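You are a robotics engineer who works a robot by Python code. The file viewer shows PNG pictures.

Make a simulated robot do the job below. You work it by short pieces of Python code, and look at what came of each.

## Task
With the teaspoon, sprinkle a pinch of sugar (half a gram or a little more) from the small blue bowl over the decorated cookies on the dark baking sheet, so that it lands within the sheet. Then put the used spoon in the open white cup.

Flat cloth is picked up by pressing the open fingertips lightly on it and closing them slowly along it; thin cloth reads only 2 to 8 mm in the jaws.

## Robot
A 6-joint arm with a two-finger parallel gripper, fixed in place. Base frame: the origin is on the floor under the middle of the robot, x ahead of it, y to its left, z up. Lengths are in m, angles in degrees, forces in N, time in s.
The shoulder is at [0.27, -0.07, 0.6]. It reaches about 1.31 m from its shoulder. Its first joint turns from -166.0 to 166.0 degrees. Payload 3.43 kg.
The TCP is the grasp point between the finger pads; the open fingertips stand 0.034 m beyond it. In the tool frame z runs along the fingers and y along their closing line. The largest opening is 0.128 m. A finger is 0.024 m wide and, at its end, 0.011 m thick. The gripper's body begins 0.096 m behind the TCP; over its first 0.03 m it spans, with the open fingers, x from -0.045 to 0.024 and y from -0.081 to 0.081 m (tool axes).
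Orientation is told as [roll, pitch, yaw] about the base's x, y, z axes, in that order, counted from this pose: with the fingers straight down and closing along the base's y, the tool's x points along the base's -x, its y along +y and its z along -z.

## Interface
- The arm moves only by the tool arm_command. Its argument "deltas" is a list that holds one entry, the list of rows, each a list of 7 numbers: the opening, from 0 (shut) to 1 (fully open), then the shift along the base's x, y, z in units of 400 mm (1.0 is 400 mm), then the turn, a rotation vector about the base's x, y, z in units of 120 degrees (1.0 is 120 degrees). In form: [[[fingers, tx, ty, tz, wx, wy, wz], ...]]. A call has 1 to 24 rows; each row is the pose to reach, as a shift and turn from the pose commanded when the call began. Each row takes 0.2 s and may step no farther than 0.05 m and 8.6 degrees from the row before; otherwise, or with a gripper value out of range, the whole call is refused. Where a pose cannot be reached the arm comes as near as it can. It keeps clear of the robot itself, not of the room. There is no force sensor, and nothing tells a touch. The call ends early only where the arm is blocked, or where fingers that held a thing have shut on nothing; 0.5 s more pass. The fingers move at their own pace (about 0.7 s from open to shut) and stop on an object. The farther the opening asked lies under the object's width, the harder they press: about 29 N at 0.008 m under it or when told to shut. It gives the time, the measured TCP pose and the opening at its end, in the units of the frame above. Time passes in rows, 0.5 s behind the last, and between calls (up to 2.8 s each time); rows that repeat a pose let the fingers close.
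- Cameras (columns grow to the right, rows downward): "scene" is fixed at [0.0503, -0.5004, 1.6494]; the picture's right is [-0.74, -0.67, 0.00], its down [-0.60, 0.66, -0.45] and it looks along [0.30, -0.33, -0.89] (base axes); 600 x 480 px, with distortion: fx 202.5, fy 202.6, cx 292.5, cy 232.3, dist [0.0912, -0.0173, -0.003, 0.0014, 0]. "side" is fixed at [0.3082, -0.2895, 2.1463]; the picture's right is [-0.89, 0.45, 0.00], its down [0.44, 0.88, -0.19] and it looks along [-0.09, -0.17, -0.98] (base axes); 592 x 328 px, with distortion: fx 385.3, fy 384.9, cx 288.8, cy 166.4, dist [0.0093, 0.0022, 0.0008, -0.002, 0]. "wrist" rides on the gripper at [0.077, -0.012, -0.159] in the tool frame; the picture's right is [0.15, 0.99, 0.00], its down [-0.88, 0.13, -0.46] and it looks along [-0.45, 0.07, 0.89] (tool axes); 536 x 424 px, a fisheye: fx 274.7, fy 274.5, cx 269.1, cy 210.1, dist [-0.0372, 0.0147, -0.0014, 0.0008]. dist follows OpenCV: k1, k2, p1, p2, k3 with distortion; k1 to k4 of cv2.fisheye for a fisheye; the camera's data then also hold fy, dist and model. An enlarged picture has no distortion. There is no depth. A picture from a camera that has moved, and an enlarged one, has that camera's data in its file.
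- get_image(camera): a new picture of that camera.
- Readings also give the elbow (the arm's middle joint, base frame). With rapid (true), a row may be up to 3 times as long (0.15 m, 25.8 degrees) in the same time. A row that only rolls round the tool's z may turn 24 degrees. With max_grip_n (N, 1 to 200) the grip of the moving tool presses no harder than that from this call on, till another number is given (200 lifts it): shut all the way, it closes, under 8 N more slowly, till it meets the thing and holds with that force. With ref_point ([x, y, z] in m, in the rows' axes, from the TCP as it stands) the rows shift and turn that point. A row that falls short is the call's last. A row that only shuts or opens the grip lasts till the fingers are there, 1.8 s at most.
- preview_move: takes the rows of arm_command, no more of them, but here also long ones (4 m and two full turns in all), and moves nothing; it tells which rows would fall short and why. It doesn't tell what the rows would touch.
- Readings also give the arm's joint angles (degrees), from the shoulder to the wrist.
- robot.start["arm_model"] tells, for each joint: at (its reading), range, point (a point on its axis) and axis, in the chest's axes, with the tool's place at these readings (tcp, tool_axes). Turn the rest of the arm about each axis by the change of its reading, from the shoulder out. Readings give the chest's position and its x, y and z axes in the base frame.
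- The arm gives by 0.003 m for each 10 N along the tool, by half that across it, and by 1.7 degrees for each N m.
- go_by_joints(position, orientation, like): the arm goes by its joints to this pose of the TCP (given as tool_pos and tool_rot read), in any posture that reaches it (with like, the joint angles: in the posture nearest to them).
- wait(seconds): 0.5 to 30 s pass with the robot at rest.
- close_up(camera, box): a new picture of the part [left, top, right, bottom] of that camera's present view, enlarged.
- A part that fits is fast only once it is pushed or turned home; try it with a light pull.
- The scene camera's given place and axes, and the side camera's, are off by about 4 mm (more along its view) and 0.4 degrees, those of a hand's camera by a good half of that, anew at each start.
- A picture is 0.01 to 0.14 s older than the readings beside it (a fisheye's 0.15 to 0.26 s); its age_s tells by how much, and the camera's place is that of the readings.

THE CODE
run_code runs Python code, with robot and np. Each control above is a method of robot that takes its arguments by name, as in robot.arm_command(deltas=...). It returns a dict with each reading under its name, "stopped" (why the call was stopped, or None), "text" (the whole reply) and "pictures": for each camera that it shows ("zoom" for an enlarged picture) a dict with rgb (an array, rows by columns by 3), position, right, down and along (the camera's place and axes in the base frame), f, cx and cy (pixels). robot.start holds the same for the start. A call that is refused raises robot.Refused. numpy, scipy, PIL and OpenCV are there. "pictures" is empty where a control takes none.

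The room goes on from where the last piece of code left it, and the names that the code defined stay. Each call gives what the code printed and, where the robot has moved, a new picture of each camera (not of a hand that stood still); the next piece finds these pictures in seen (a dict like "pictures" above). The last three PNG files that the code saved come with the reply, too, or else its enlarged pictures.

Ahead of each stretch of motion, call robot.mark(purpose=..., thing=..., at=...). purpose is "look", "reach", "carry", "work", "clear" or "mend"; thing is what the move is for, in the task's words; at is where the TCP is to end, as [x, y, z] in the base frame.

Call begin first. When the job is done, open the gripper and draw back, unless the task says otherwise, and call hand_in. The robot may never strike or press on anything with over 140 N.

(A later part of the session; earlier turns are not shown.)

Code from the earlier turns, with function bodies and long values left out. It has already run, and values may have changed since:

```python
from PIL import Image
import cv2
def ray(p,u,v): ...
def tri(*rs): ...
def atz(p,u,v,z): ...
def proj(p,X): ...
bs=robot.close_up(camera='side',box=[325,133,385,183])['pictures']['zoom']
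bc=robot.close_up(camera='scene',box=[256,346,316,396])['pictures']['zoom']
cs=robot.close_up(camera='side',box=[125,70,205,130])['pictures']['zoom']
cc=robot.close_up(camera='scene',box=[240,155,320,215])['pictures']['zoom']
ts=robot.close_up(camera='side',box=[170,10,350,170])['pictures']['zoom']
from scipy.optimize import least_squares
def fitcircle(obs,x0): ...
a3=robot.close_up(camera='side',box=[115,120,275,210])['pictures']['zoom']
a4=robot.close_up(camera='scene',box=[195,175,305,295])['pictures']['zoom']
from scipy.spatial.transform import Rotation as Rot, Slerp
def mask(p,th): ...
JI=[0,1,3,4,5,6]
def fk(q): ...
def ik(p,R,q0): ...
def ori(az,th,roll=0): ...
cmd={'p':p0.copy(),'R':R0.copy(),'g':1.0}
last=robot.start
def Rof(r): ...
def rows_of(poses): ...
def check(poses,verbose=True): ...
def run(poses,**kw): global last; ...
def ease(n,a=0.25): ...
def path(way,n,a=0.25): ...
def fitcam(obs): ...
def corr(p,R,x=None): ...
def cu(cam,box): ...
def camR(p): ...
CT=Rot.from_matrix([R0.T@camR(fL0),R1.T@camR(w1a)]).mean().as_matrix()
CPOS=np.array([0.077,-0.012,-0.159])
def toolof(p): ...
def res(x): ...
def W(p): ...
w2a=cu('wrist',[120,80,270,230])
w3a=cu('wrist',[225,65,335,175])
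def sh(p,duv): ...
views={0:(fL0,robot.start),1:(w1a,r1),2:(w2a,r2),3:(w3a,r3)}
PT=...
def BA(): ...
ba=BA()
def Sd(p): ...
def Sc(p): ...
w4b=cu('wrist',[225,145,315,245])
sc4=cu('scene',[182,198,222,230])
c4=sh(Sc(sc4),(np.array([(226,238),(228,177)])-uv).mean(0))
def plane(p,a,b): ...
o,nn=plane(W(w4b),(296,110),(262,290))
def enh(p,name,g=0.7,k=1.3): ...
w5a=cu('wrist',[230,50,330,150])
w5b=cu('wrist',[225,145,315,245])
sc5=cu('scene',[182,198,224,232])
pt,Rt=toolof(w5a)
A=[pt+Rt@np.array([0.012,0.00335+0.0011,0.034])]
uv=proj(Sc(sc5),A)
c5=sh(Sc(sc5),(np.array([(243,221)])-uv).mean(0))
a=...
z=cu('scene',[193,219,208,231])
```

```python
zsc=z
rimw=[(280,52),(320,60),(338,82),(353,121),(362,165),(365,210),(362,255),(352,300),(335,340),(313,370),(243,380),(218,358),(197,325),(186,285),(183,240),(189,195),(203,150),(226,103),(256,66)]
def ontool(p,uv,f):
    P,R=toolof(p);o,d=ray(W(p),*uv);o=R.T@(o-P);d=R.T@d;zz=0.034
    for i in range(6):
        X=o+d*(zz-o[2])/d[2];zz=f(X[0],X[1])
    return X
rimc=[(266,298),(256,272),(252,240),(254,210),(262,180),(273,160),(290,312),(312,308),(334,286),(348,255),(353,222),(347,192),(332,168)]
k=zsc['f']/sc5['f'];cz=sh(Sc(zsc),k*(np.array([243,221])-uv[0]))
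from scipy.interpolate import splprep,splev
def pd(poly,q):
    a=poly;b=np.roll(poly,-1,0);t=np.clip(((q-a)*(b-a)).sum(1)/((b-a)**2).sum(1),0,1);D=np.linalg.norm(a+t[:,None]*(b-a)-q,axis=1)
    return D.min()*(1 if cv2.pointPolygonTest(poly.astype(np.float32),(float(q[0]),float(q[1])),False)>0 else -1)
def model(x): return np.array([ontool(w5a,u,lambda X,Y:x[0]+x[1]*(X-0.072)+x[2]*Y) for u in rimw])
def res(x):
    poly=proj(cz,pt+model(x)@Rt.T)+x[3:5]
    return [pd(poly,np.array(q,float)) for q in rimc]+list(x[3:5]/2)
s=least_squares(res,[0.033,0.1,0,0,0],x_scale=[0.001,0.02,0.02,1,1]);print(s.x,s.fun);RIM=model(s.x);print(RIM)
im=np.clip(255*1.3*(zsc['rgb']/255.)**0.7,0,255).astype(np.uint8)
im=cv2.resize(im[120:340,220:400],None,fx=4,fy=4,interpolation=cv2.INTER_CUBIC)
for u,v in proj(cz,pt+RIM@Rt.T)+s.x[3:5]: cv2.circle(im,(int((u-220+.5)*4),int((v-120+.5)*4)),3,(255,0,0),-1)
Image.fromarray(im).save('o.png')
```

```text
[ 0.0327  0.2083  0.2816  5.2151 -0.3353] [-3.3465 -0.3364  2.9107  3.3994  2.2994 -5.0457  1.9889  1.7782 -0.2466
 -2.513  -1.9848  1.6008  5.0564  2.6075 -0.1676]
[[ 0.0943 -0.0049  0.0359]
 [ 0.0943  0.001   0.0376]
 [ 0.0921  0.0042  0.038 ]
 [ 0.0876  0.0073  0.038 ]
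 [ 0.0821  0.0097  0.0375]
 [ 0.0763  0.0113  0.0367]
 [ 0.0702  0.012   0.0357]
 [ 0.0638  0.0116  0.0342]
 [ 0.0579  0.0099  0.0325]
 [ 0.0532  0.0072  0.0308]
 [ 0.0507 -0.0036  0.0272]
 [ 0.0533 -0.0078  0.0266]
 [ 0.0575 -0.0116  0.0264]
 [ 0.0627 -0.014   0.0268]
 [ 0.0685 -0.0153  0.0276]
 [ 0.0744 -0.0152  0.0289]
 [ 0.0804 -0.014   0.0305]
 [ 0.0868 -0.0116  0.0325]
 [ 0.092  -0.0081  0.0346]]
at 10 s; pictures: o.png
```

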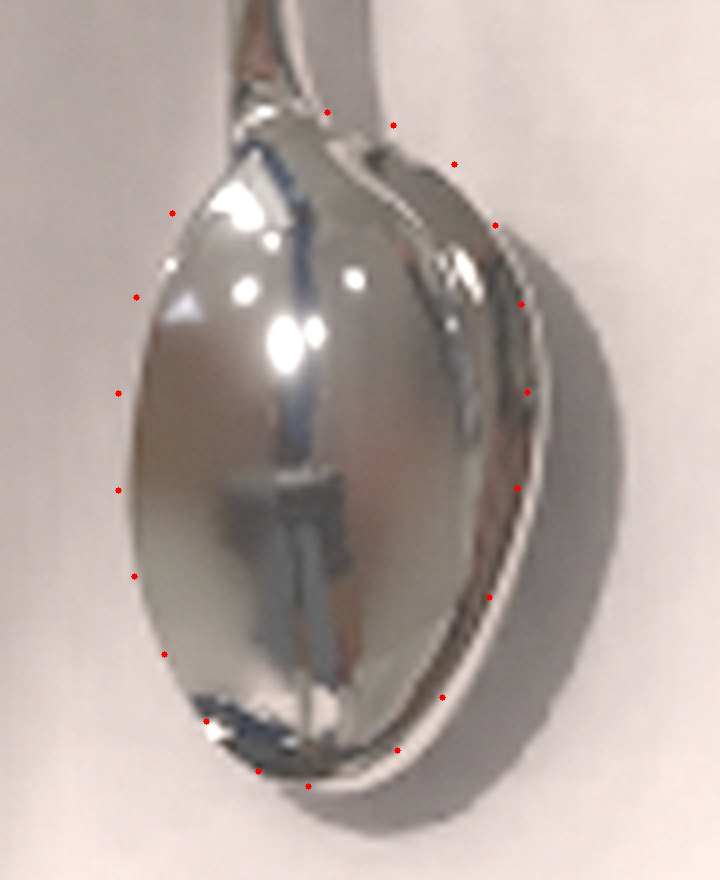

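```python
def Wv(p,v):
    P,R=toolof(views[v][0]);d=ba[3][v];P=P+d[:3];R=Rot.from_rotvec(d[3:]).as_matrix()@R
    q=dict(p);q['position']=P+R@CPOS;q['right'],q['down'],q['along']=(R@CT).T;return corr(q,R)
A2,A3=Wv(w2a,2),Wv(w3a,3)
# rectified pair: rows along the baseline
b=A2['position']-A3['position'];B=np.linalg.norm(b);ex=b/B;ez=np.array([0.59,-0.55,0.925])-(A2['position']+A3['position'])/2;ez-=ex*(ex@ez);ez/=np.linalg.norm(ez);ey=np.cross(ez,ex)
def rect(p):
    q={'position':p['position'],'right':ex,'down':ey,'along':ez,'f':2400.,'cx':0,'cy':0}
    c=proj(q,[0.596,-0.555,0.925])[0];q['cx']=280-c[0];q['cy']=420-c[1]
    U,V=np.meshgrid(np.arange(560),np.arange(840));X=p['position']+ez+((U.ravel()-q['cx'])/q['f'])[:,None]*ex+((V.ravel()-q['cy'])/q['f'])[:,None]*ey
    m=proj(p,X).reshape(840,560,2).astype(np.float32);q['rgb']=cv2.remap(p['rgb'],m,None,cv2.INTER_CUBIC);return q
Q2,Q3=rect(A2),rect(A3);print(B)
Image.fromarray(np.hstack([Q3['rgb'],Q2['rgb']])).save('o.png')
def edges(q,v):
    g=q['rgb'][v-1:v+2].astype(float).mean((0,2));k=np.where((g<125)&(np.arange(560)>20)&(np.arange(560)<540))[0];return k.min(),k.max()
for v in range(80,820,40):
    try: print(v,edges(Q3,v),edges(Q2,v))
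    except Exception as e: pass
```

```text
0.0826786821660073
80 (np.int64(211), np.int64(281)) (np.int64(220), np.int64(311))
120 (np.int64(167), np.int64(326)) (np.int64(170), np.int64(363))
160 (np.int64(142), np.int64(352)) (np.int64(141), np.int64(393))
200 (np.int64(124), np.int64(371)) (np.int64(120), np.int64(424))
240 (np.int64(111), np.int64(386)) (np.int64(107), np.int64(442))
280 (np.int64(102), np.int64(396)) (np.int64(142), np.int64(456))
320 (np.int64(97), np.int64(403)) (np.int64(134), np.int64(465))
360 (np.int64(97), np.int64(405)) (np.int64(127), np.int64(465))
400 (np.int64(99), np.int64(403)) (np.int64(132), np.int64(465))
440 (np.int64(105), np.int64(340)) (np.int64(116), np.int64(457))
480 (np.int64(118), np.int64(539)) (np.int64(124), np.int64(446))
520 (np.int64(136), np.int64(539)) (np.int64(148), np.int64(426))
560 (np.int64(167), np.int64(539)) (np.int64(203), np.int64(399))
600 (np.int64(225), np.int64(539)) (np.int64(243), np.int64(356))
640 (np.int64(245), np.int64(539)) (np.int64(249), np.int64(349))
680 (np.int64(250), np.int64(539)) (np.int64(253), np.int64(348))
720 (np.int64(254), np.int64(539)) (np.int64(254), np.int64(347))
760 (np.int64(254), np.int64(539)) (np.int64(254), np.int64(346))
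800 (np.int64(253), np.int64(539)) (np.int64(253), np.int64(346))
at 10 s; pictures: o.png
```

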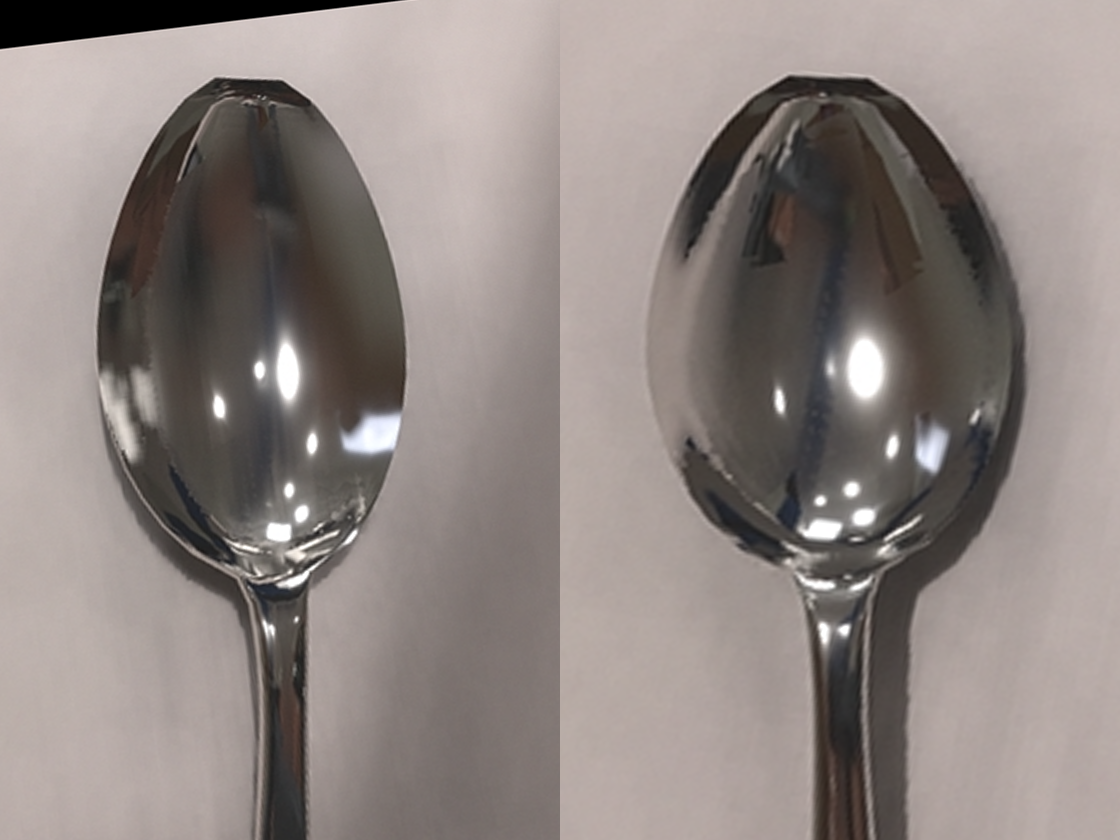

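```python
for v,a,b in [(80,(215,282),(228,307)),(120,(167,326),(170,358)),(160,(142,352),(139,388)),(200,(124,371),(118,411)),(280,(102,396),(93,441)),(360,(98,405),(88,452)),(440,(106,400),(105,437)),(520,(150,365),(147,388)),(640,(255,307),(255,315)),(720,(259,306),(258,309)),(800,(257,308),(256,311))]:
    L=tri(ray(Q3,a[0],v),ray(Q2,b[0],v))[0];Rr=tri(ray(Q3,a[1],v),ray(Q2,b[1],v))[0]
    print(v,L[2].round(4),Rr[2].round(4),'w',np.linalg.norm(L-Rr).round(4),Rt.T@(L-pt),Rt.T@(Rr-pt))
```

```text
80 0.9229 0.9213 w 0.0063 [ 0.0949 -0.0063  0.0379] [ 0.0951 -0.0002  0.0395]
120 0.9241 0.9201 w 0.0149 [ 0.0912 -0.0105  0.0362] [0.0916 0.0038 0.0403]
160 0.9248 0.9194 w 0.0196 [ 0.0876 -0.0127  0.0351] [0.088  0.0062 0.0406]
200 0.9249 0.9185 w 0.0231 [ 0.0841 -0.0142  0.0345] [0.0843 0.008  0.041 ]
280 0.9247 0.9172 w 0.0275 [ 0.077  -0.0161  0.0339] [0.0769 0.0104 0.0414]
360 0.9244 0.9163 w 0.0288 [ 0.07   -0.0165  0.0334] [0.0694 0.0112 0.0414]
440 0.9219 0.9182 w 0.0266 [ 0.0628 -0.0158  0.035 ] [0.0622 0.0105 0.0386]
520 0.9227 0.9205 w 0.0192 [ 0.0558 -0.012   0.0333] [0.0552 0.0071 0.0355]
640 0.9232 0.9222 w 0.0047 [ 0.0452 -0.0029  0.0316] [0.0449 0.0017 0.0325]
720 0.923 0.9229 w 0.0041 [ 0.0381 -0.0026  0.0309] [0.038  0.0015 0.031 ]
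800 0.9224 0.9224 w 0.0045 [ 0.0311 -0.0028  0.0306] [0.0309 0.0017 0.0306]
at 10 s; pictures: none, as the robot has not moved
```

```python
P=path([(cmd['p']+[-0.008,0.002,0.03],ori(147,7),0.0),(np.array([0.52,-0.555,1.02]),ori(155,2),0.0)],7,0.35)
check(P)
robot.mark(purpose='carry',thing='teaspoon',at=[0.05,-0.43,1.07])
r6=run(P)
w6a=cu('wrist',[230,50,330,150])
pt,Rt=toolof(w6a);c=proj(seen['scene'],pt+Rt@np.array([0.03,0,0.035]))[0]
sc6=cu('scene',[c[0]-24,c[1]-20,c[0]+24,c[1]+20])
```

```text
[ 0.649 -0.594  0.956] step 0.009 0.2 [ 53.  15.  73.  -2.  99. -20.] wr [ 0.67 -0.61  1.21] el [ 0.38 -0.22  1.14] g 0.00
[ 0.643 -0.593  0.978] step 0.022 0.8 [ 54.  15.  71.  -2. 101. -21.] wr [ 0.67 -0.61  1.23] el [ 0.38 -0.22  1.14] g 0.00
[ 0.625 -0.588  0.995] step 0.025 1.6 [ 54.  13.  70.  -3. 102. -23.] wr [ 0.65 -0.6   1.24] el [ 0.37 -0.21  1.15] g 0.00
[ 0.597 -0.579  1.009] step 0.033 2.3 [ 56.  10.  72.  -2. 102. -27.] wr [ 0.62 -0.59  1.26] el [ 0.35 -0.19  1.15] g 0.00
[ 0.559 -0.567  1.018] step 0.040 2.8 [ 59.   7.  76.  -2. 100. -32.] wr [ 0.57 -0.58  1.27] el [ 0.33 -0.17  1.16] g 0.00
[ 0.53  -0.558  1.02 ] step 0.030 2.1 [ 61.   4.  79.  -1.  99. -36.] wr [ 0.54 -0.56  1.27] el [ 0.31 -0.14  1.17] g 0.00
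[ 0.52  -0.555  1.02 ] step 0.011 0.8 [ 62.   3.  80.  -1.  98. -37.] wr [ 0.53 -0.56  1.27] el [ 0.3  -0.14  1.17] g 0.00
every row is in reach
clock: 11.8
tool_pos: [0.5202, -0.5542, 1.0218]
tool_rot: [0.2, 2.1, -25.0]
finger_gap: 0.0067
joint angles: [62.2, 2.7, 0.0, 80.2, -1.2, 98.8, -37.3]
elbow: [0.306, -0.1352, 1.1701]
joints allow a turn about the tool's z of: [210.0, -130.0]
chest position: [0.2702, -0.0012, 0.599]
chest axes: [[1.0, 0.0001, -0.0013], [-0.0001, 1.0, 0.0018], [0.0013, -0.0018, 1.0]]
stopped None err [0.0002 0.0008 0.0018] [ 0.2234  0.0062 -0.0072]
at 12 s; pictures: scene, wrist, side, 069_zoom.png, 070_zoom.png
```

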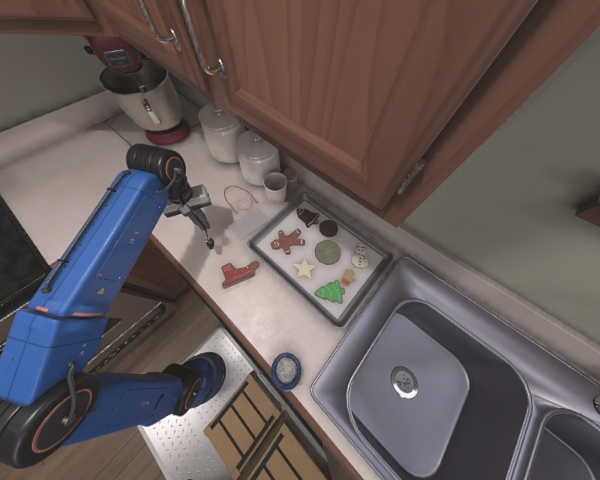

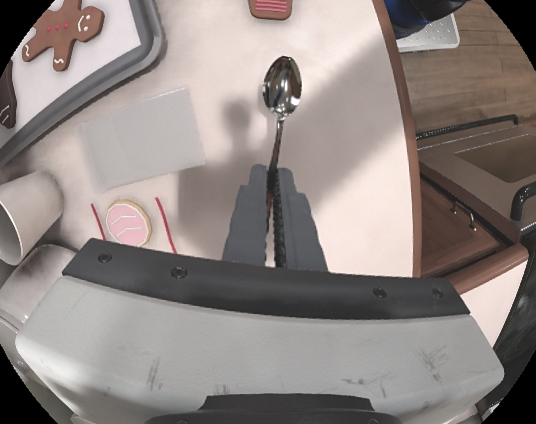

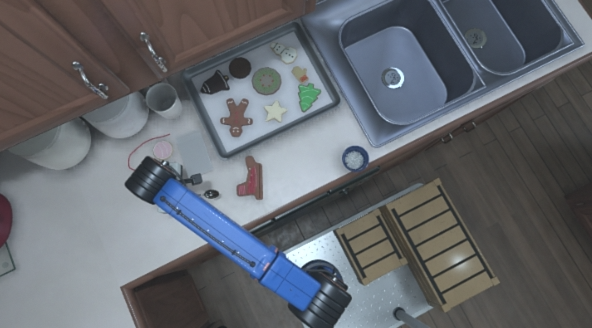

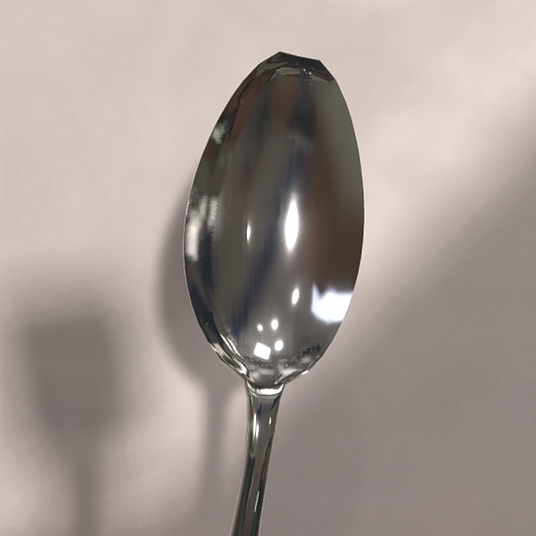

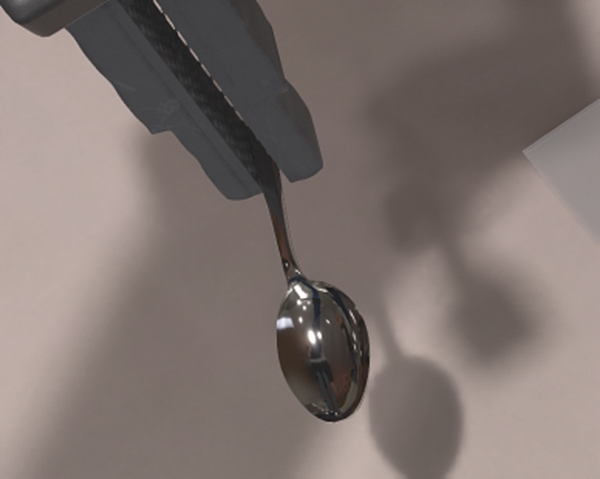

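```python
w6b=cu('wrist',[0,160,75,275]);w6c=cu('wrist',[20,0,175,90]);w6d=cu('wrist',[85,180,180,255]);w6=seen['wrist']
TIP=np.array([0.0947,-0.002,0.0375])
def sframe(a,b):
    xs=np.array([1,0,a]);xs=xs/np.linalg.norm(xs);zz=-np.array([a,b,-1.]);zz/=np.linalg.norm(zz);return np.stack([xs,np.cross(zz,xs),zz],1)
SF=sframe(0.12,0.28)
OFF=np.array([0.0005,0.0015,0.0015])
def spose(pos,az,phi,roll=0,ref=None,g=0.0):
    Rs=ori(az,-phi)@Rot.from_euler('x',roll,degrees=True).as_matrix();R=Rs@SF.T
    return (np.array(pos,float)-R@(TIP if ref is None else ref)-OFF,R,g)
P=path([spose([0.20,-0.465,1.005],170,24,5),spose([0.014,-0.4315,0.988],180,45)],16,0.25)
check(P)
print(P[-1][0]+P[-1][1]@CPOS)
```

```text
[ 0.515 -0.553  1.021] step 0.005 0.5 [ 63.   3.  81.  -1.  98. -38.] wr [ 0.52 -0.56  1.27] el [ 0.3  -0.13  1.17] g 0.00
[ 0.502 -0.549  1.025] step 0.015 1.6 [ 64.   1.  81.   0.  98. -41.] wr [ 0.5  -0.55  1.28] el [ 0.3  -0.12  1.17] g 0.00
[ 0.478 -0.541  1.032] step 0.025 2.7 [ 67.  -0.  83.   2.  99. -45.] wr [ 0.47 -0.55  1.28] el [ 0.29 -0.11  1.17] g 0.00
[ 0.446 -0.531  1.04 ] step 0.035 3.7 [ 72.  -2.  84.   5. 100. -51.] wr [ 0.43 -0.54  1.29] el [ 0.28 -0.09  1.17] g 0.00
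[ 0.408 -0.519  1.049] step 0.040 4.3 [ 77.  -4.  85.   8. 101. -59.] wr [ 0.38 -0.53  1.3 ] el [ 0.27 -0.07  1.17] g 0.00
[ 0.371 -0.508  1.056] step 0.040 4.3 [ 83.  -6.  86.  11. 103. -67.] wr [ 0.33 -0.53  1.3 ] el [ 0.27 -0.06  1.17] g 0.00
[ 0.333 -0.498  1.062] step 0.040 4.3 [ 89.  -6.  86.  14. 105. -75.] wr [ 0.27 -0.52  1.3 ] el [ 0.27 -0.05  1.17] g 0.00
[ 0.295 -0.488  1.066] step 0.039 4.4 [ 96.  -7.  86.  17. 108. -83.] wr [ 0.22 -0.52  1.3 ] el [ 0.27 -0.05  1.17] g 0.00
[ 0.257 -0.478  1.068] step 0.039 4.4 [102.  -6.  86.  19. 112. -91.] wr [ 0.17 -0.51  1.3 ] el [ 0.27 -0.05  1.17] g 0.00
[ 0.219 -0.469  1.07 ] step 0.039 4.4 [109.  -5.  86.  21. 115. -99.] wr [ 0.12 -0.51  1.3 ] el [ 0.27 -0.06  1.17] g 0.00
[ 0.181 -0.461  1.072] step 0.039 4.5 [ 115.   -4.   85.   22.  119. -107.] wr [ 0.07 -0.51  1.29] el [ 0.27 -0.08  1.17] g 0.00
[ 0.143 -0.453  1.073] step 0.039 4.5 [ 120.   -2.   84.   23.  123. -114.] wr [ 0.02 -0.51  1.28] el [ 0.26 -0.09  1.17] g 0.00
[ 0.109 -0.446  1.074] step 0.034 4.0 [ 124.    0.   83.   23.  127. -120.] wr [-0.03 -0.51  1.28] el [ 0.24 -0.11  1.17] g 0.00
[ 0.085 -0.441  1.074] step 0.025 2.9 [ 127.    2.   81.   23.  129. -124.] wr [-0.06 -0.5   1.27] el [ 0.23 -0.12  1.17] g 0.00
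[ 0.07  -0.439  1.074] step 0.015 1.7 [ 129.    3.   81.   23.  131. -126.] wr [-0.08 -0.5   1.27] el [ 0.22 -0.13  1.17] g 0.00
[ 0.065 -0.438  1.074] step 0.005 0.6 [ 129.    4.   80.   23.  131. -127.] wr [-0.08 -0.5   1.27] el [ 0.22 -0.13  1.17] g 0.00
would fall short: row 11, 12, 13, 14, 15, 16 (row 11: joint 5 at its end (1 is at the shoulder); short by 0.039 m and 5.0 degrees; no clear posture reaches the last pose from here; it does with the tool turned by [-23.0, -1.0, -19.0] degrees about the base axes)
[-0.0871 -0.4943  1.1451]
at 12 s; pictures: scene, wrist, side, 072_zoom.png, 073_zoom.png, 074_zoom.png
```

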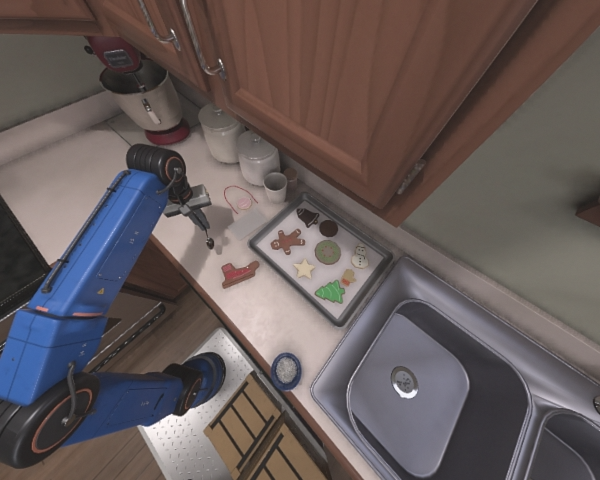

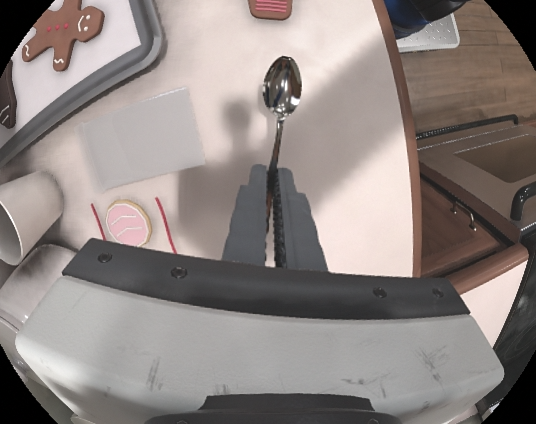

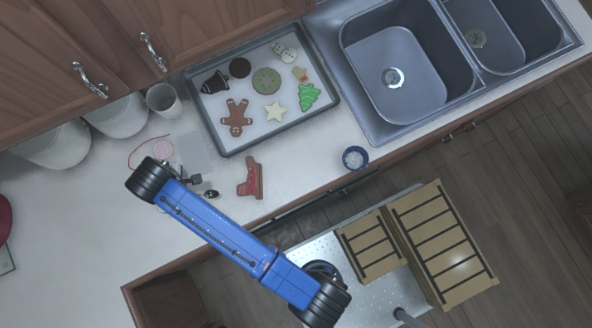

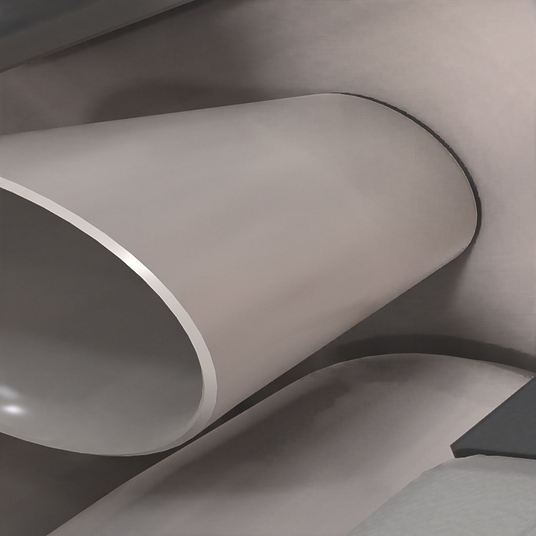

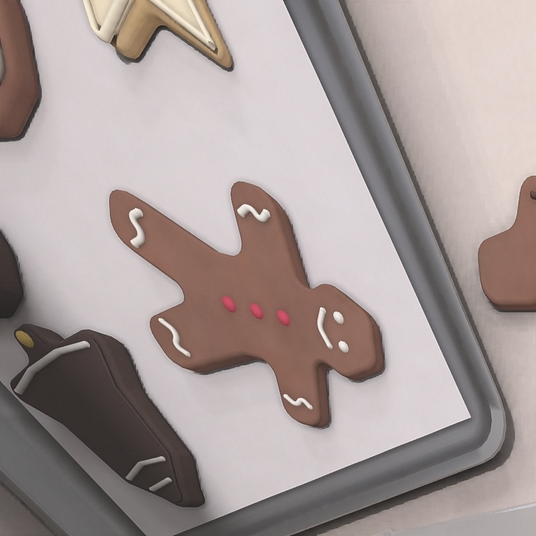

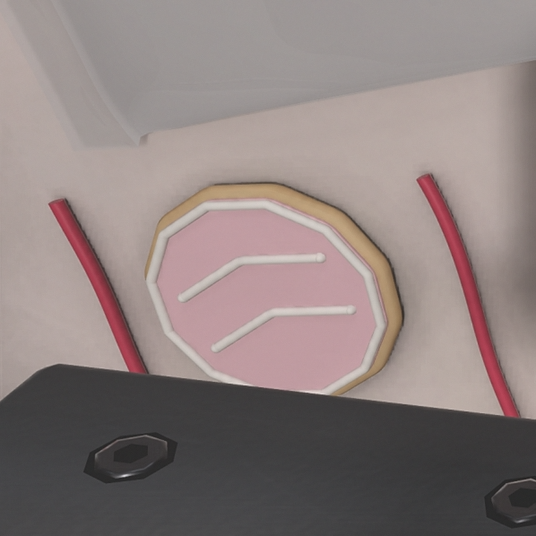

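```python
views[6]=(w6a,r6)
for n,uv in [('rib2',(424,176)),('rib1',(57,202)),('ic1',(320,258)),('ic2',(351,310)),('ic3',(183,298)),('ic4',(216,348))]: PT[n].append((6,w6d,*uv))
PT['p4'].append((6,w6c,471,418))
PT['eye1']=[(6,w6c,338,317),('s',a3,450,40.5),('c',a4,400.5,282)]
PT['eye2']=[(6,w6c,343.5,347),('s',a3,435.5,40.5),('c',a4,397,270.5)]
PT['btn']=[(6,w6c,283,318),('s',a3,445,6),('c',a4,430,266)]
PT['clap']=[(6,w6c,24,338),('c',a4,561,184),('s',ts,226,137)]
ba=BA();CAMX=ba[0]
print('bowl rim',fitcircle([(Sd(bs),[(210,167),(299,81),(388,170),(299,255)]),(Sc(bc),[(149,258),(300,66),(453,240),(300,430)])],[0.05,-0.45,0.97,0.045]))
print('sugar',fitcircle([(Sd(bs),[(231,177),(292,118),(353,177),(292,238)]),(Sc(bc),[(199,240),(303,113),(406,232),(303,357)])],[0.05,-0.45,0.97,0.045]))
CUPOBS=[(Sd(cs),[(192,155),(275,70),(359,145),(275,230),(215,98),(335,92),(338,200),(213,208)]),(Sc(cc),[(175,212),(262,143),(355,210),(265,283),(200,164),(330,258),(200,262)]),(Wv(w6b,6),[(2,177),(100,230),(170,292),(217,385),(180,445),(115,456),(10,435)])]
print('cup rim',fitcircle(CUPOBS,[0.5,-0.9,1.03,0.045]))
q=np.array(last['joint angles'])
for az_ in (110,120,130,140,150):
    for phi,z in ((45,0.988),(50,0.93),(30,0.93),(0,0.98),(-5,0.99)):
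        p,R,_=spose([0.004,-0.4315,z],az_,phi);qq,e=ik(p,R,q);pts=fk(qq)[2];print(az_,phi,np.round(qq[JI]),np.round(pts[5],2),np.round(pts[3],2),np.round(p+R@CPOS,2))
```

```text
cost
35.52047261649736
259
[-0.0019 -0.0001 -0.0016 -0.0005 -0.0038  0.0024]
[-0.0016 -0.0013  0.0033  0.     -0.0019 -0.0014]
[-0.0022  0.0025  0.0031 -0.0099  0.0039  0.0037]
0.0011124338890596138
0 [ 0.6619 -0.113   0.9269] [-0.0006 -0.0008 -0.     -0.0006 -0.001   0.0002]
1 [ 0.6627 -0.3977  1.0418] [ 0.0001 -0.0003  0.0009  0.0001  0.0011 -0.0012]
2 [ 0.6737 -0.5187  0.9834] [ 0.     -0.0012 -0.0001  0.0007 -0.0005  0.0002]
3 [ 0.6482 -0.5874  0.9718] [-0.0007  0.0006  0.0005  0.0013 -0.0005 -0.0001]
6 [ 0.5214 -0.5535  1.0223] [ 0.0003 -0.002  -0.0005  0.0021 -0.002   0.0019]
rib2 [ 0.5245 -0.6877  0.9156] [0.0006 0.0008 0.0012]
rib1 [ 0.503  -0.7823  0.916 ] [0.0007 0.001  0.0013]
ic1 [ 0.5363 -0.7221  0.9203] [0.0006 0.0008 0.0012]
ic2 [ 0.5526 -0.7215  0.9211] [0.0006 0.0009 0.0012]
ic3 [ 0.5361 -0.7624  0.9211] [0.0006 0.0009 0.0012]
ic4 [ 0.5524 -0.7623  0.9212] [0.0006 0.0009 0.0012]
corner [ 0.8331 -0.4036  0.9104] [0.0012 0.0008 0.0016]
bag2 [ 0.4244 -0.6091  0.9188] [0.0009 0.0008 0.0013]
tipL [ 0.567  -0.542   0.9226] [0.0006 0.0005 0.0019]
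tipR [ 0.5702 -0.5369  0.9211] [0.0006 0.0005 0.0019]
neck [ 0.6089 -0.5634  0.9273] [0.0006 0.0007 0.0017]
end [ 0.6866 -0.6157  0.9155] [0.0009 0.0006 0.0016]
p1 [ 0.3596 -0.9299  0.9214] [0.0014 0.0024 0.0038]
p4 [ 0.3604 -0.6408  0.9177] [0.0009 0.0011 0.0022]
d1 [ 0.317  -0.5561  0.926 ] [0.0014 0.0013 0.0048]
d2 [ 0.3355 -0.5171  0.9261] [0.0015 0.0012 0.0046]
p2 [-0.0295 -0.9273  0.9275] [0.0035 0.0093 0.0161]
p3 [-0.0296 -0.6394  0.9238] [0.0031 0.0037 0.0148]
eye1 [ 0.2982 -0.6868  0.9304] [0.0011 0.0012 0.0018]
eye2 [ 0.3099 -0.6936  0.9292] [0.0011 0.0012 0.0019]
btn [ 0.289  -0.7187  0.9301] [0.0011 0.0013 0.0018]
clap [ 0.253  -0.8752  0.9319] [0.0014 0.0019 0.0021]
bowl rim (array([ 0.0021, -0.4303,  0.9528,  0.0431]), array([-0.0001,  0.0001,  0.    ,  0.0001, -0.0001,  0.0001, -0.0001,
        0.    ]))
sugar (array([ 0.0018, -0.43  ,  0.9296,  0.0302]), array([-0.0002,  0.0001,  0.0001,  0.0002,  0.0001, -0.    ,  0.0001,
       -0.0003]))
cup rim (array([ 0.4642, -0.8622,  1.0181,  0.0479]), array([-0.001 ,  0.0008, -0.0003, -0.0005,  0.0001, -0.0003, -0.0001,
       -0.0005,  0.0001, -0.0002, -0.0001,  0.0002,  0.0009, -0.0008,
       -0.0002,  0.0007,  0.0005,  0.0002,  0.    , -0.0001, -0.0001,
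        0.0004]))
110 45 [141.  -5.  90.  41.  98. -73.] [-0.1  -0.37  1.27] [ 0.28 -0.06  1.17] [-0.09 -0.36  1.15]
110 50 [144.  -7.  99.  45.  92. -82.] [-0.11 -0.34  1.2 ] [ 0.29 -0.06  1.17] [-0.09 -0.35  1.08]
110 30 [133.  -3.  93.  27.  94. -67.] [-0.07 -0.44  1.22] [ 0.26 -0.08  1.17] [-0.07 -0.4   1.11]
110 0 [120.   6.  80.   5. 110. -50.] [-0.02 -0.58  1.24] [ 0.22 -0.16  1.16] [-0.04 -0.49  1.16]
110 -5 [118.   7.  79.   2. 114. -48.] [-0.01 -0.6   1.24] [ 0.21 -0.17  1.16] [-0.03 -0.51  1.17]
120 45 [140.  -3.  88.  40. 103. -80.] [-0.11 -0.38  1.27] [ 0.26 -0.08  1.17] [-0.1  -0.38  1.15]
120 50 [143.  -5.  97.  44.  99. -88.] [-0.12 -0.36  1.2 ] [ 0.27 -0.07  1.17] [-0.11 -0.36  1.08]
120 30 [132.  -2.  92.  26.  98. -75.] [-0.07 -0.45  1.22] [ 0.25 -0.09  1.17] [-0.08 -0.42  1.11]
120 0 [117.   5.  82.   3. 111. -58.] [ 0.01 -0.58  1.24] [ 0.23 -0.15  1.17] [-0.03 -0.5   1.16]
120 -5 [116.   6.  80.  -1. 113. -56.] [ 0.02 -0.6   1.24] [ 0.23 -0.16  1.16] [-0.02 -0.51  1.17]
130 45 [139.  -2.  86.  39. 109. -87.] [-0.11 -0.4   1.27] [ 0.25 -0.09  1.17] [-0.11 -0.4   1.15]
130 50 [142.  -2.  95.  42. 105. -95.] [-0.13 -0.39  1.2 ] [ 0.25 -0.08  1.17] [-0.12 -0.39  1.08]
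130 30 [130.  -2.  91.  25. 102. -83.] [-0.07 -0.46  1.22] [ 0.25 -0.09  1.17] [-0.08 -0.43  1.11]
130 0 [115.   3.  83.   0. 111. -66.] [ 0.03 -0.58  1.24] [ 0.24 -0.14  1.17] [-0.02 -0.5   1.16]
130 -5 [113.   4.  82.  -4. 113. -64.] [ 0.05 -0.59  1.24] [ 0.24 -0.15  1.17] [-0.01 -0.52  1.17]
140 45 [137.  -0.  84.  37. 114. -94.] [-0.12 -0.43  1.27] [ 0.24 -0.1   1.17] [-0.11 -0.42  1.15]
140 50 [ 140.   -0.   93.   40.  110. -101.] [-0.14 -0.41  1.2 ] [ 0.24 -0.1   1.17] [-0.12 -0.41  1.08]
140 30 [129.  -1.  91.  23. 106. -91.] [-0.06 -0.47  1.22] [ 0.25 -0.1   1.17] [-0.08 -0.44  1.11]
140 0 [113.   2.  85.  -2. 110. -75.] [ 0.06 -0.57  1.24] [ 0.25 -0.13  1.17] [-0.   -0.51  1.16]
140 -5 [111.   2.  85.  -6. 112. -73.] [ 0.07 -0.59  1.24] [ 0.25 -0.13  1.17] [ 0.01 -0.52  1.17]
150 45 [ 136.    1.   83.   35.  119. -102.] [-0.12 -0.45  1.27] [ 0.23 -0.11  1.17] [-0.11 -0.44  1.15]
150 50 [ 138.    1.   91.   37.  115. -108.] [-0.14 -0.43  1.2 ] [ 0.23 -0.11  1.17] [-0.13 -0.43  1.08]
150 30 [128.  -1.  90.  21. 109. -99.] [-0.05 -0.48  1.22] [ 0.25 -0.1   1.17] [-0.08 -0.46  1.11]
150 0 [111.  -0.  87.  -5. 109. -83.] [ 0.08 -0.56  1.24] [ 0.25 -0.11  1.17] [ 0.01 -0.51  1.16]
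150 -5 [109.  -0.  87.  -9. 110. -81.] [ 0.1  -0.57  1.24] [ 0.26 -0.11  1.17] [ 0.02 -0.51  1.17]
at 12 s; pictures: none, as the robot has not moved
```

```python
AZ=130;h=np.array([np.cos(np.radians(AZ)),np.sin(np.radians(AZ)),0])
BC=np.array([0.002,-0.4305,0])
P=path([spose([0.16,-0.455,1.003],140,28,5),spose(BC-0.004*h+[0,0,0.982],AZ,46)],16,0.25)
check(P)
robot.mark(purpose='carry',thing='teaspoon',at=[float(x) for x in P[-1][0]])
r7=run(P)
w7=seen['wrist'];w7a=cu('wrist',[230,50,330,150])
c=proj(W(w7),BC+[0,0,0.953])[0];print(c)
w7b=cu('wrist',[c[0]-62,max(0,c[1]-62),c[0]+62,c[1]+55])
```

```text
[ 0.515 -0.554  1.021] step 0.005 0.5 [ 63.   3.  81.  -1.  98. -38.] wr [ 0.52 -0.56  1.27] el [ 0.3  -0.13  1.17] g 0.00
[ 0.499 -0.552  1.026] step 0.016 1.4 [ 65.   1.  81.   0.  98. -39.] wr [ 0.5  -0.56  1.28] el [ 0.3  -0.12  1.17] g 0.00
[ 0.474 -0.548  1.032] step 0.027 2.3 [ 68.  -0.  82.   2.  98. -41.] wr [ 0.47 -0.55  1.28] el [ 0.29 -0.11  1.17] g 0.00
[ 0.438 -0.542  1.041] step 0.037 3.2 [ 73.  -2.  84.   5.  98. -44.] wr [ 0.42 -0.54  1.29] el [ 0.28 -0.09  1.17] g 0.00
[ 0.397 -0.536  1.05 ] step 0.042 3.7 [ 79.  -4.  85.   8.  98. -47.] wr [ 0.36 -0.54  1.3 ] el [ 0.27 -0.07  1.17] g 0.00
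[ 0.356 -0.529  1.058] step 0.042 3.7 [ 85.  -6.  86.  11.  98. -52.] wr [ 0.31 -0.53  1.3 ] el [ 0.27 -0.05  1.17] g 0.00
[ 0.315 -0.523  1.064] step 0.042 3.8 [ 92.  -7.  87.  15.  99. -57.] wr [ 0.25 -0.51  1.31] el [ 0.27 -0.04  1.17] g 0.00
[ 0.274 -0.516  1.068] step 0.041 3.8 [100.  -8.  87.  19. 100. -61.] wr [ 0.2  -0.5   1.31] el [ 0.28 -0.04  1.17] g 0.00
[ 0.234 -0.51   1.07 ] step 0.041 3.8 [107.  -8.  88.  22. 101. -66.] wr [ 0.14 -0.49  1.3 ] el [ 0.28 -0.04  1.17] g 0.00
[ 0.193 -0.503  1.071] step 0.041 3.9 [114.  -7.  88.  26. 103. -71.] wr [ 0.09 -0.48  1.3 ] el [ 0.28 -0.04  1.17] g 0.00
[ 0.153 -0.497  1.071] step 0.041 4.1 [121.  -6.  88.  29. 104. -76.] wr [ 0.04 -0.46  1.29] el [ 0.28 -0.05  1.17] g 0.00
[ 0.113 -0.49   1.07 ] step 0.041 4.4 [127.  -5.  88.  33. 106. -81.] wr [-0.02 -0.44  1.28] el [ 0.27 -0.06  1.17] g 0.00
[ 0.077 -0.484  1.07 ] step 0.036 4.0 [133.  -4.  88.  36. 107. -84.] wr [-0.06 -0.43  1.27] el [ 0.27 -0.07  1.17] g 0.00
[ 0.052 -0.48   1.07 ] step 0.025 2.9 [136.  -3.  87.  38. 108. -87.] wr [-0.09 -0.41  1.26] el [ 0.26 -0.08  1.17] g 0.00
[ 0.037 -0.477  1.069] step 0.015 1.8 [139.  -2.  87.  40. 108. -88.] wr [-0.11 -0.41  1.26] el [ 0.25 -0.09  1.17] g 0.00
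[ 0.032 -0.477  1.069] step 0.005 0.6 [139.  -2.  87.  40. 108. -88.] wr [-0.12 -0.4   1.26] el [ 0.25 -0.09  1.17] g 0.00
every row is in reach
clock: 15.4
tool_pos: [0.0333, -0.4736, 1.0716]
tool_rot: [13.8, -39.2, -47.6]
finger_gap: 0.0067
joint angles: [139.6, -1.9, 0.0, 86.7, 39.9, 109.1, -88.1]
elbow: [0.2497, -0.0884, 1.1741]
joints allow a turn about the tool's z of: [260.0, -80.0]
chest position: [0.2699, -0.001, 0.5992]
chest axes: [[1.0, 0.0, -0.0008], [0.0, 1.0, 0.0014], [0.0008, -0.0014, 1.0]]
stopped None err [0.0009 0.003  0.0025] [ 0.0664  0.1958 -0.048 ]
[ 241.812 -213.385]
Traceback (most recent call last):
  File "code34", line 10, in <module>
    w7b=cu('wrist',[c[0]-62,max(0,c[1]-62),c[0]+62,c[1]+55])
  File "code12", line 2, in cu
    def cu(cam,box): return robot.close_up(camera=cam,box=[int(round(b)) for b in box])['pictures']['zoom']
                            ~~~~~~~~~~~~~~^^^^^^^^^^^^^^^^^^^^^^^^^^^^^^^^^^^^^^^^^^^^^
Refused: -158 is not a number from 0 to 424
at 15 s; pictures: scene, wrist, side, 079_zoom.png
```

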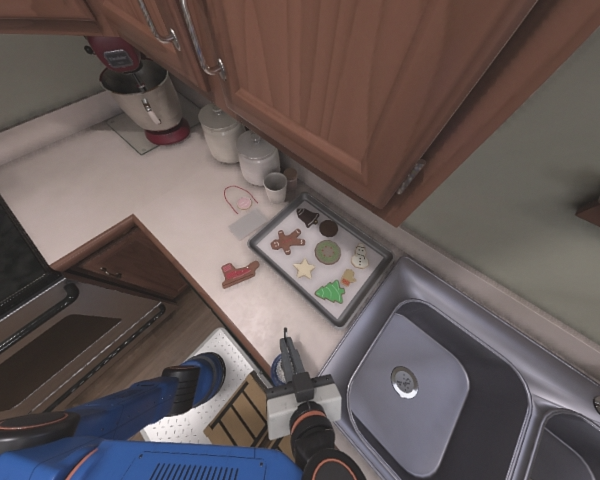

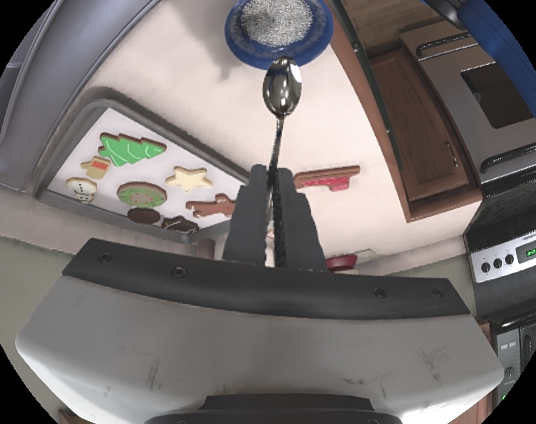

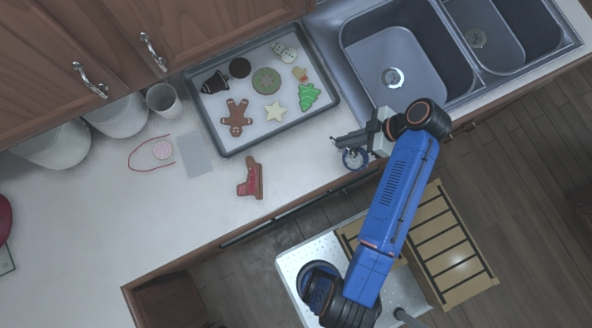

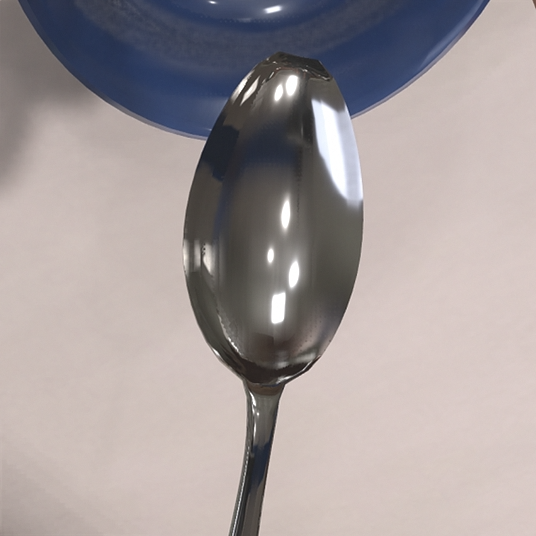

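```python
w7=seen['wrist'];w7b=cu('wrist',[218,0,342,80]);s7=cu('side',[322,128,386,178]);w7c=cu('wrist',[40,90,220,235])
```

```text
at 15 s; pictures: 081_zoom.png, 082_zoom.png, 083_zoom.png
```

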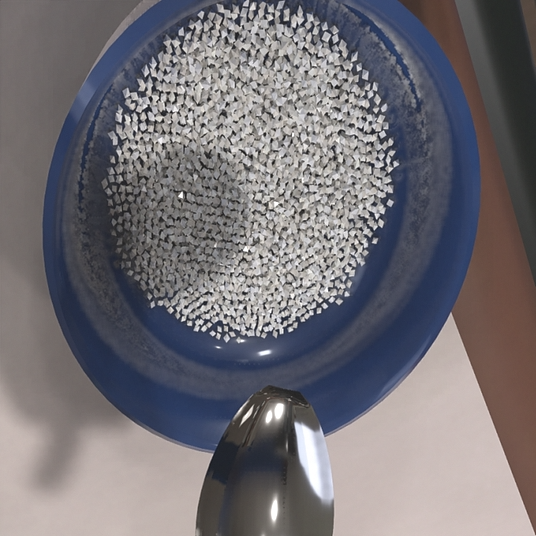

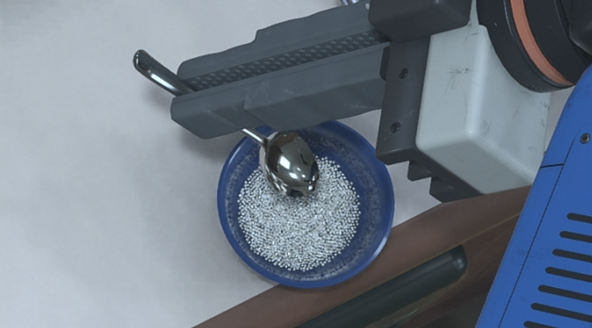

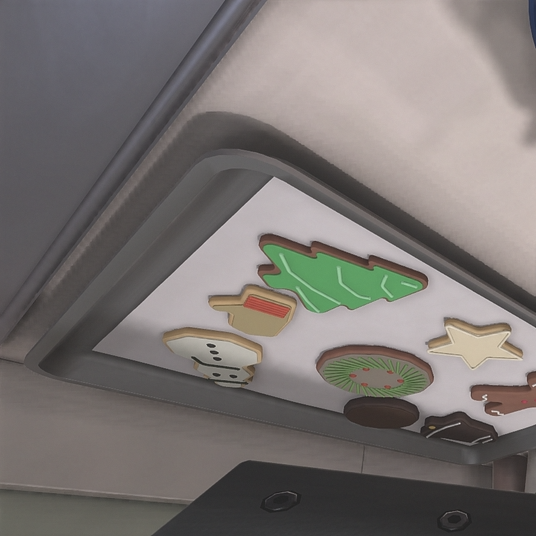

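```python
views[7]=(w7b,r7)
PT['p3'].append((7,w7c,274,176.5));PT['p2'].append((7,w7c,92,350))
ba=BA();CAMX=ba[0];B7=Wv(w7b,7)
rim=fitcircle([(Sd(bs),[(210,167),(299,81),(388,170),(299,255)]),(Sc(bc),[(149,258),(300,66),(453,240),(300,430)]),(B7,[(43,230),(57,140),(75,357),(140,425),(205,450),(340,427),(400,382),(451,313),(481,190),(460,85)])],[0.0,-0.43,0.95,0.045]);print('rim',rim)
sug=fitcircle([(Sd(bs),[(231,177),(292,118),(353,177),(292,238)]),(Sc(bc),[(199,240),(303,113),(406,232),(303,357)]),(B7,[(103,185),(120,265),(158,307),(225,341),(290,332),(345,295),(378,238),(398,165),(368,72),(128,85)])],[0.0,-0.43,0.93,0.03]);print('sugar',sug)
p7,R7=toolof(w7b);p7=p7+ba[3][7][:3];R7=Rot.from_rotvec(ba[3][7][3:]).as_matrix()@R7
X,e=tri(ray(B7,285,388),ray(Sd(s7),305,196));print('tip',X,e,R7.T@(X-p7),'cmd tip',cmd['p']+cmd['R']@TIP+OFF)
print(proj(Sd(s7),p7+R7@TIP),proj(B7,p7+R7@TIP))
s7b=cu('side',[337,143,373,170]);im=cv2.resize(s7b['rgb'],None,fx=2,fy=2,interpolation=cv2.INTER_CUBIC)
RIM=model([0.0348,0.12,0.28])
for u,v in proj(Sd(s7b),p7+RIM@R7.T): cv2.circle(im,(int(u*2+1),int(v*2+1)),2,(255,0,0),-1)
Image.fromarray(im).save('o.png')
g=cu('wrist',[255,8,305,48]);Image.fromarray(g['rgb']).save('o2.png');print(g['f'])
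```

```text
cost
36.70752472167126
275
[-0.0019  0.     -0.0016 -0.0003 -0.0041  0.0025]
[-0.0019 -0.0015  0.0022  0.     -0.0024 -0.0013]
[-0.0019  0.0026  0.0026 -0.01    0.0038  0.0035]
0.001106783728209639
0 [ 0.6619 -0.113   0.9269] [-0.0006 -0.0008 -0.     -0.0006 -0.001   0.0002]
1 [ 0.6627 -0.3977  1.0418] [ 0.0001 -0.0003  0.0009  0.0002  0.001  -0.0011]
2 [ 0.6737 -0.5187  0.9834] [ 0.0001 -0.0012 -0.0001  0.0008 -0.0005  0.0001]
3 [ 0.6483 -0.5874  0.9718] [-0.0007  0.0007  0.0005  0.0014 -0.0006 -0.0002]
6 [ 0.5215 -0.5535  1.0223] [ 0.0004 -0.002  -0.0005  0.0022 -0.0021  0.002 ]
7 [ 0.0337 -0.4738  1.072 ] [-0.0006  0.0001 -0.0003 -0.0005  0.0004  0.0011]
rib2 [ 0.5245 -0.6876  0.9157] [0.0006 0.0007 0.0011]
rib1 [ 0.5031 -0.7821  0.9162] [0.0007 0.0008 0.0011]
ic1 [ 0.5363 -0.7219  0.9205] [0.0006 0.0007 0.001 ]
ic2 [ 0.5527 -0.7213  0.9213] [0.0006 0.0008 0.0011]
ic3 [ 0.5362 -0.7622  0.9213] [0.0006 0.0008 0.0011]
ic4 [ 0.5525 -0.7622  0.9214] [0.0006 0.0008 0.0011]
corner [ 0.8329 -0.4037  0.9105] [0.0012 0.0008 0.0015]
bag2 [ 0.4245 -0.609   0.9189] [0.0008 0.0008 0.0012]
tipL [ 0.5671 -0.5419  0.9227] [0.0006 0.0005 0.0019]
tipR [ 0.5703 -0.5369  0.9212] [0.0006 0.0005 0.0019]
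neck [ 0.6089 -0.5634  0.9274] [0.0006 0.0007 0.0017]
end [ 0.6866 -0.6157  0.9156] [0.0009 0.0006 0.0016]
p1 [ 0.3599 -0.9297  0.9212] [0.0013 0.0021 0.0036]
p4 [ 0.3606 -0.6407  0.9179] [0.0009 0.0011 0.0021]
d1 [ 0.3173 -0.5561  0.926 ] [0.0014 0.0013 0.0048]
d2 [ 0.3358 -0.5171  0.9262] [0.0014 0.0012 0.0046]
p2 [-0.0302 -0.932   0.9184] [0.0014 0.0028 0.0024]
p3 [-0.0297 -0.6401  0.9192] [0.0011 0.0018 0.0021]
eye1 [ 0.2985 -0.6867  0.9305] [0.001  0.0011 0.0017]
eye2 [ 0.3101 -0.6934  0.9294] [0.001  0.0011 0.0017]
btn [ 0.2892 -0.7185  0.9303] [0.001  0.0012 0.0017]
clap [ 0.2532 -0.8749  0.9321] [0.0012 0.0016 0.0019]
rim (array([ 0.0023, -0.431 ,  0.9511,  0.0429]), array([ 0.    , -0.0001,  0.0005,  0.0007,  0.001 , -0.0001, -0.0006,
        0.0009, -0.0001, -0.0002,  0.0003,  0.0004,  0.0002, -0.0003,
       -0.0004, -0.0002, -0.0008, -0.0012]))
sugar (array([ 0.0023, -0.4309,  0.9303,  0.03  ]), array([-0.0002, -0.0007,  0.0003,  0.0011,  0.0009, -0.0006, -0.0005,
        0.0004,  0.0006,  0.0009, -0.0004,  0.0001,  0.0001,  0.0003,
       -0.0007, -0.0002, -0.0018,  0.0003]))
tip [ 0.0083 -0.4312  0.9795] [0.002 0.002] [ 0.0961 -0.0002  0.0422] cmd tip [ 0.0046 -0.4336  0.982 ]
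[[310.0218 185.6055]] [[285.608  386.5948]]
1999.5
at 15 s; pictures: o.png, o2.png
```

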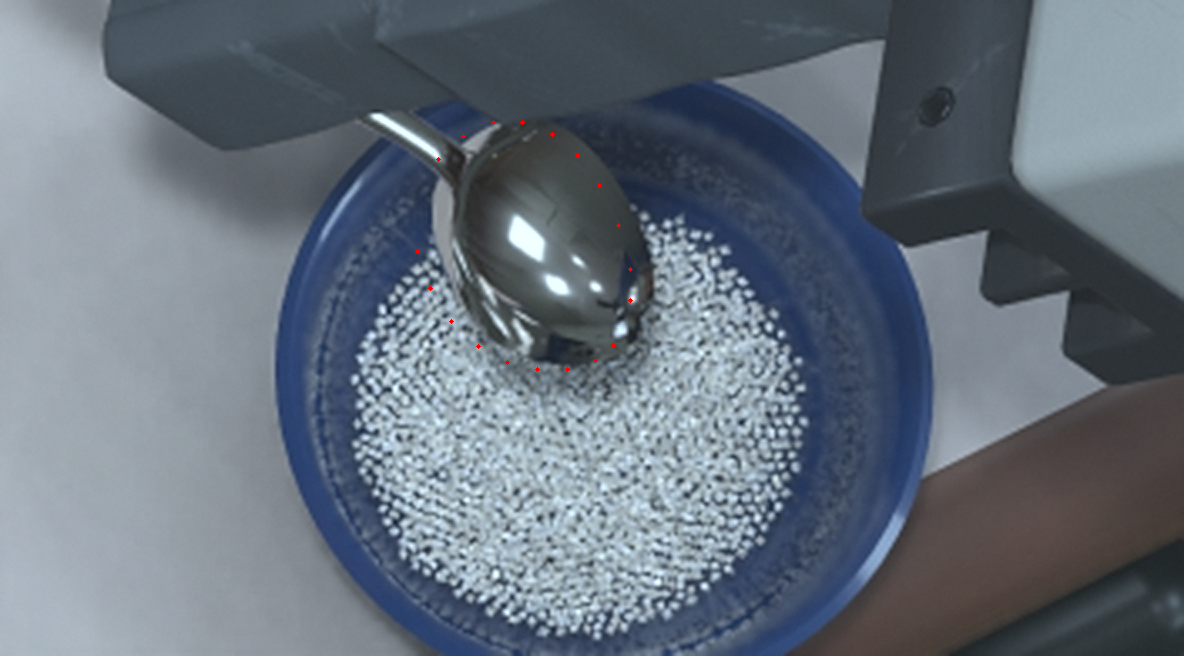

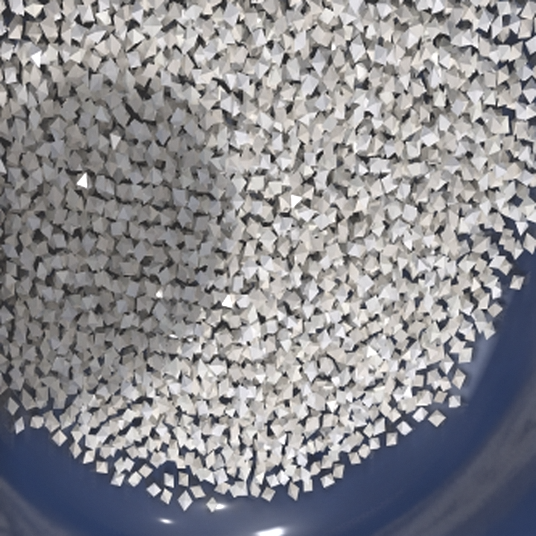

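```python
print('finger corners side',proj(Sd(s7),[p7+R7@np.array([x,y,0.034]) for x in (0.012,-0.012) for y in (0.0045,0.0143,-0.0045,-0.0143)]))
def fitfixed(p,pts,r,z0):
    f=lambda x:[np.hypot(*(atz(p,u,v,x[2])[:2]-x[:2]))-r for u,v in pts]
    s=least_squares(f,[0,-0.43,z0]);return s.x,np.round(s.fun,4)
print(fitfixed(B7,[(43,230),(57,140),(75,357),(140,425),(205,450),(340,427),(400,382),(451,313),(481,190),(460,85)],0.0431,0.95))
print(fitfixed(B7,[(103,185),(120,265),(158,307),(225,341),(290,332),(345,295),(378,238),(398,165),(368,72),(128,85)],0.0302,0.93))
OFF=np.array([0.0010,0.0027,0.0027]);BC=np.array([0.0025,-0.431,0])
prof=np.array([(0,0.919),(0.01,0.9195),(0.02,0.9225),(0.03,0.930),(0.035,0.939),(0.040,0.951),(0.043,0.951)])
pp=np.array([np.interp(np.linspace(0,6,200),np.arange(7),prof[:,i]) for i in (0,1)]).T
nb=-SF[:,2]
under=[TIP-SF[:,0]*d-nb*k for d,k in [(0,0.001),(0.005,0.004),(0.012,0.0065),(0.02,0.008),(0.028,0.0085),(0.036,0.007),(0.043,0.004),(0.05,0.002),(0.055,0.002),(0.06,0.002),(0.065,0.002),(0.07,0.0025),(0.078,0.003)]]+list(RIM)+[np.array([0.012,y,0.034]) for y in (-0.014,0,0.014)]
def clear(P):
    for p,R,g in P:
        X=p+OFF+np.array(under)@R.T;rz=np.c_[np.hypot(X[:,0]-BC[0],X[:,1]-BC[1]),X[:,2]]
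        D=np.linalg.norm(rz[:,None]-pp[None],axis=2).min(1)*np.where((rz[:,1]>np.interp(rz[:,0],*prof.T))|(rz[:,0]>0.043),1,-1)
        t=p+OFF+R@TIP;print('tip s %.4f z %.4f phi %.0f clear %.4f at %d'%((t-BC)@h,t[2],-np.degrees(np.arcsin((R@SF)[2,0])),D.min(),D.argmin()))
def sp(s,z,phi): return spose(BC+s*h+[0,0,z],AZ,phi)
clear([sp(-0.004,0.930,46),sp(0.002,0.925,44),sp(0.008,0.924,41),sp(0.014,0.925,37),sp(0.018,0.930,30),sp(0.019,0.938,22),sp(0.018,0.948,13),sp(0.016,0.96,5),sp(0.014,0.972,0)])
```

```text
finger corners side [[199.7092 122.1853]
 [196.1992 141.4748]
 [202.9133 104.577 ]
 [206.3812  85.5186]
 [164.8126  99.3897]
 [161.1489 118.839 ]
 [168.1568  81.6368]
 [171.7761  62.4232]]
(array([ 0.0039, -0.4321,  0.9486]), array([-0.0001,  0.0001,  0.0001,  0.0001, -0.0001, -0.0002, -0.0001,
        0.0004,  0.0001, -0.0002]))
(array([ 0.0035, -0.432 ,  0.928 ]), array([ 0.0003,  0.0004, -0.0009, -0.0002,  0.0001,  0.0006, -0.0002,
        0.0006, -0.001 ,  0.0003]))
tip s -0.0040 z 0.9300 phi 46 clear 0.0055 at 5
tip s 0.0020 z 0.9250 phi 44 clear 0.0052 at 0
tip s 0.0080 z 0.9240 phi 41 clear 0.0039 at 0
tip s 0.0140 z 0.9250 phi 37 clear 0.0035 at 0
tip s 0.0180 z 0.9300 phi 30 clear 0.0068 at 0
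tip s 0.0190 z 0.9380 phi 22 clear 0.0081 at 9
tip s 0.0180 z 0.9480 phi 13 clear 0.0084 at 8
tip s 0.0160 z 0.9600 phi 5 clear 0.0118 at 8
tip s 0.0140 z 0.9720 phi -0 clear 0.0190 at 8
at 15 s; pictures: none, as the robot has not moved
```

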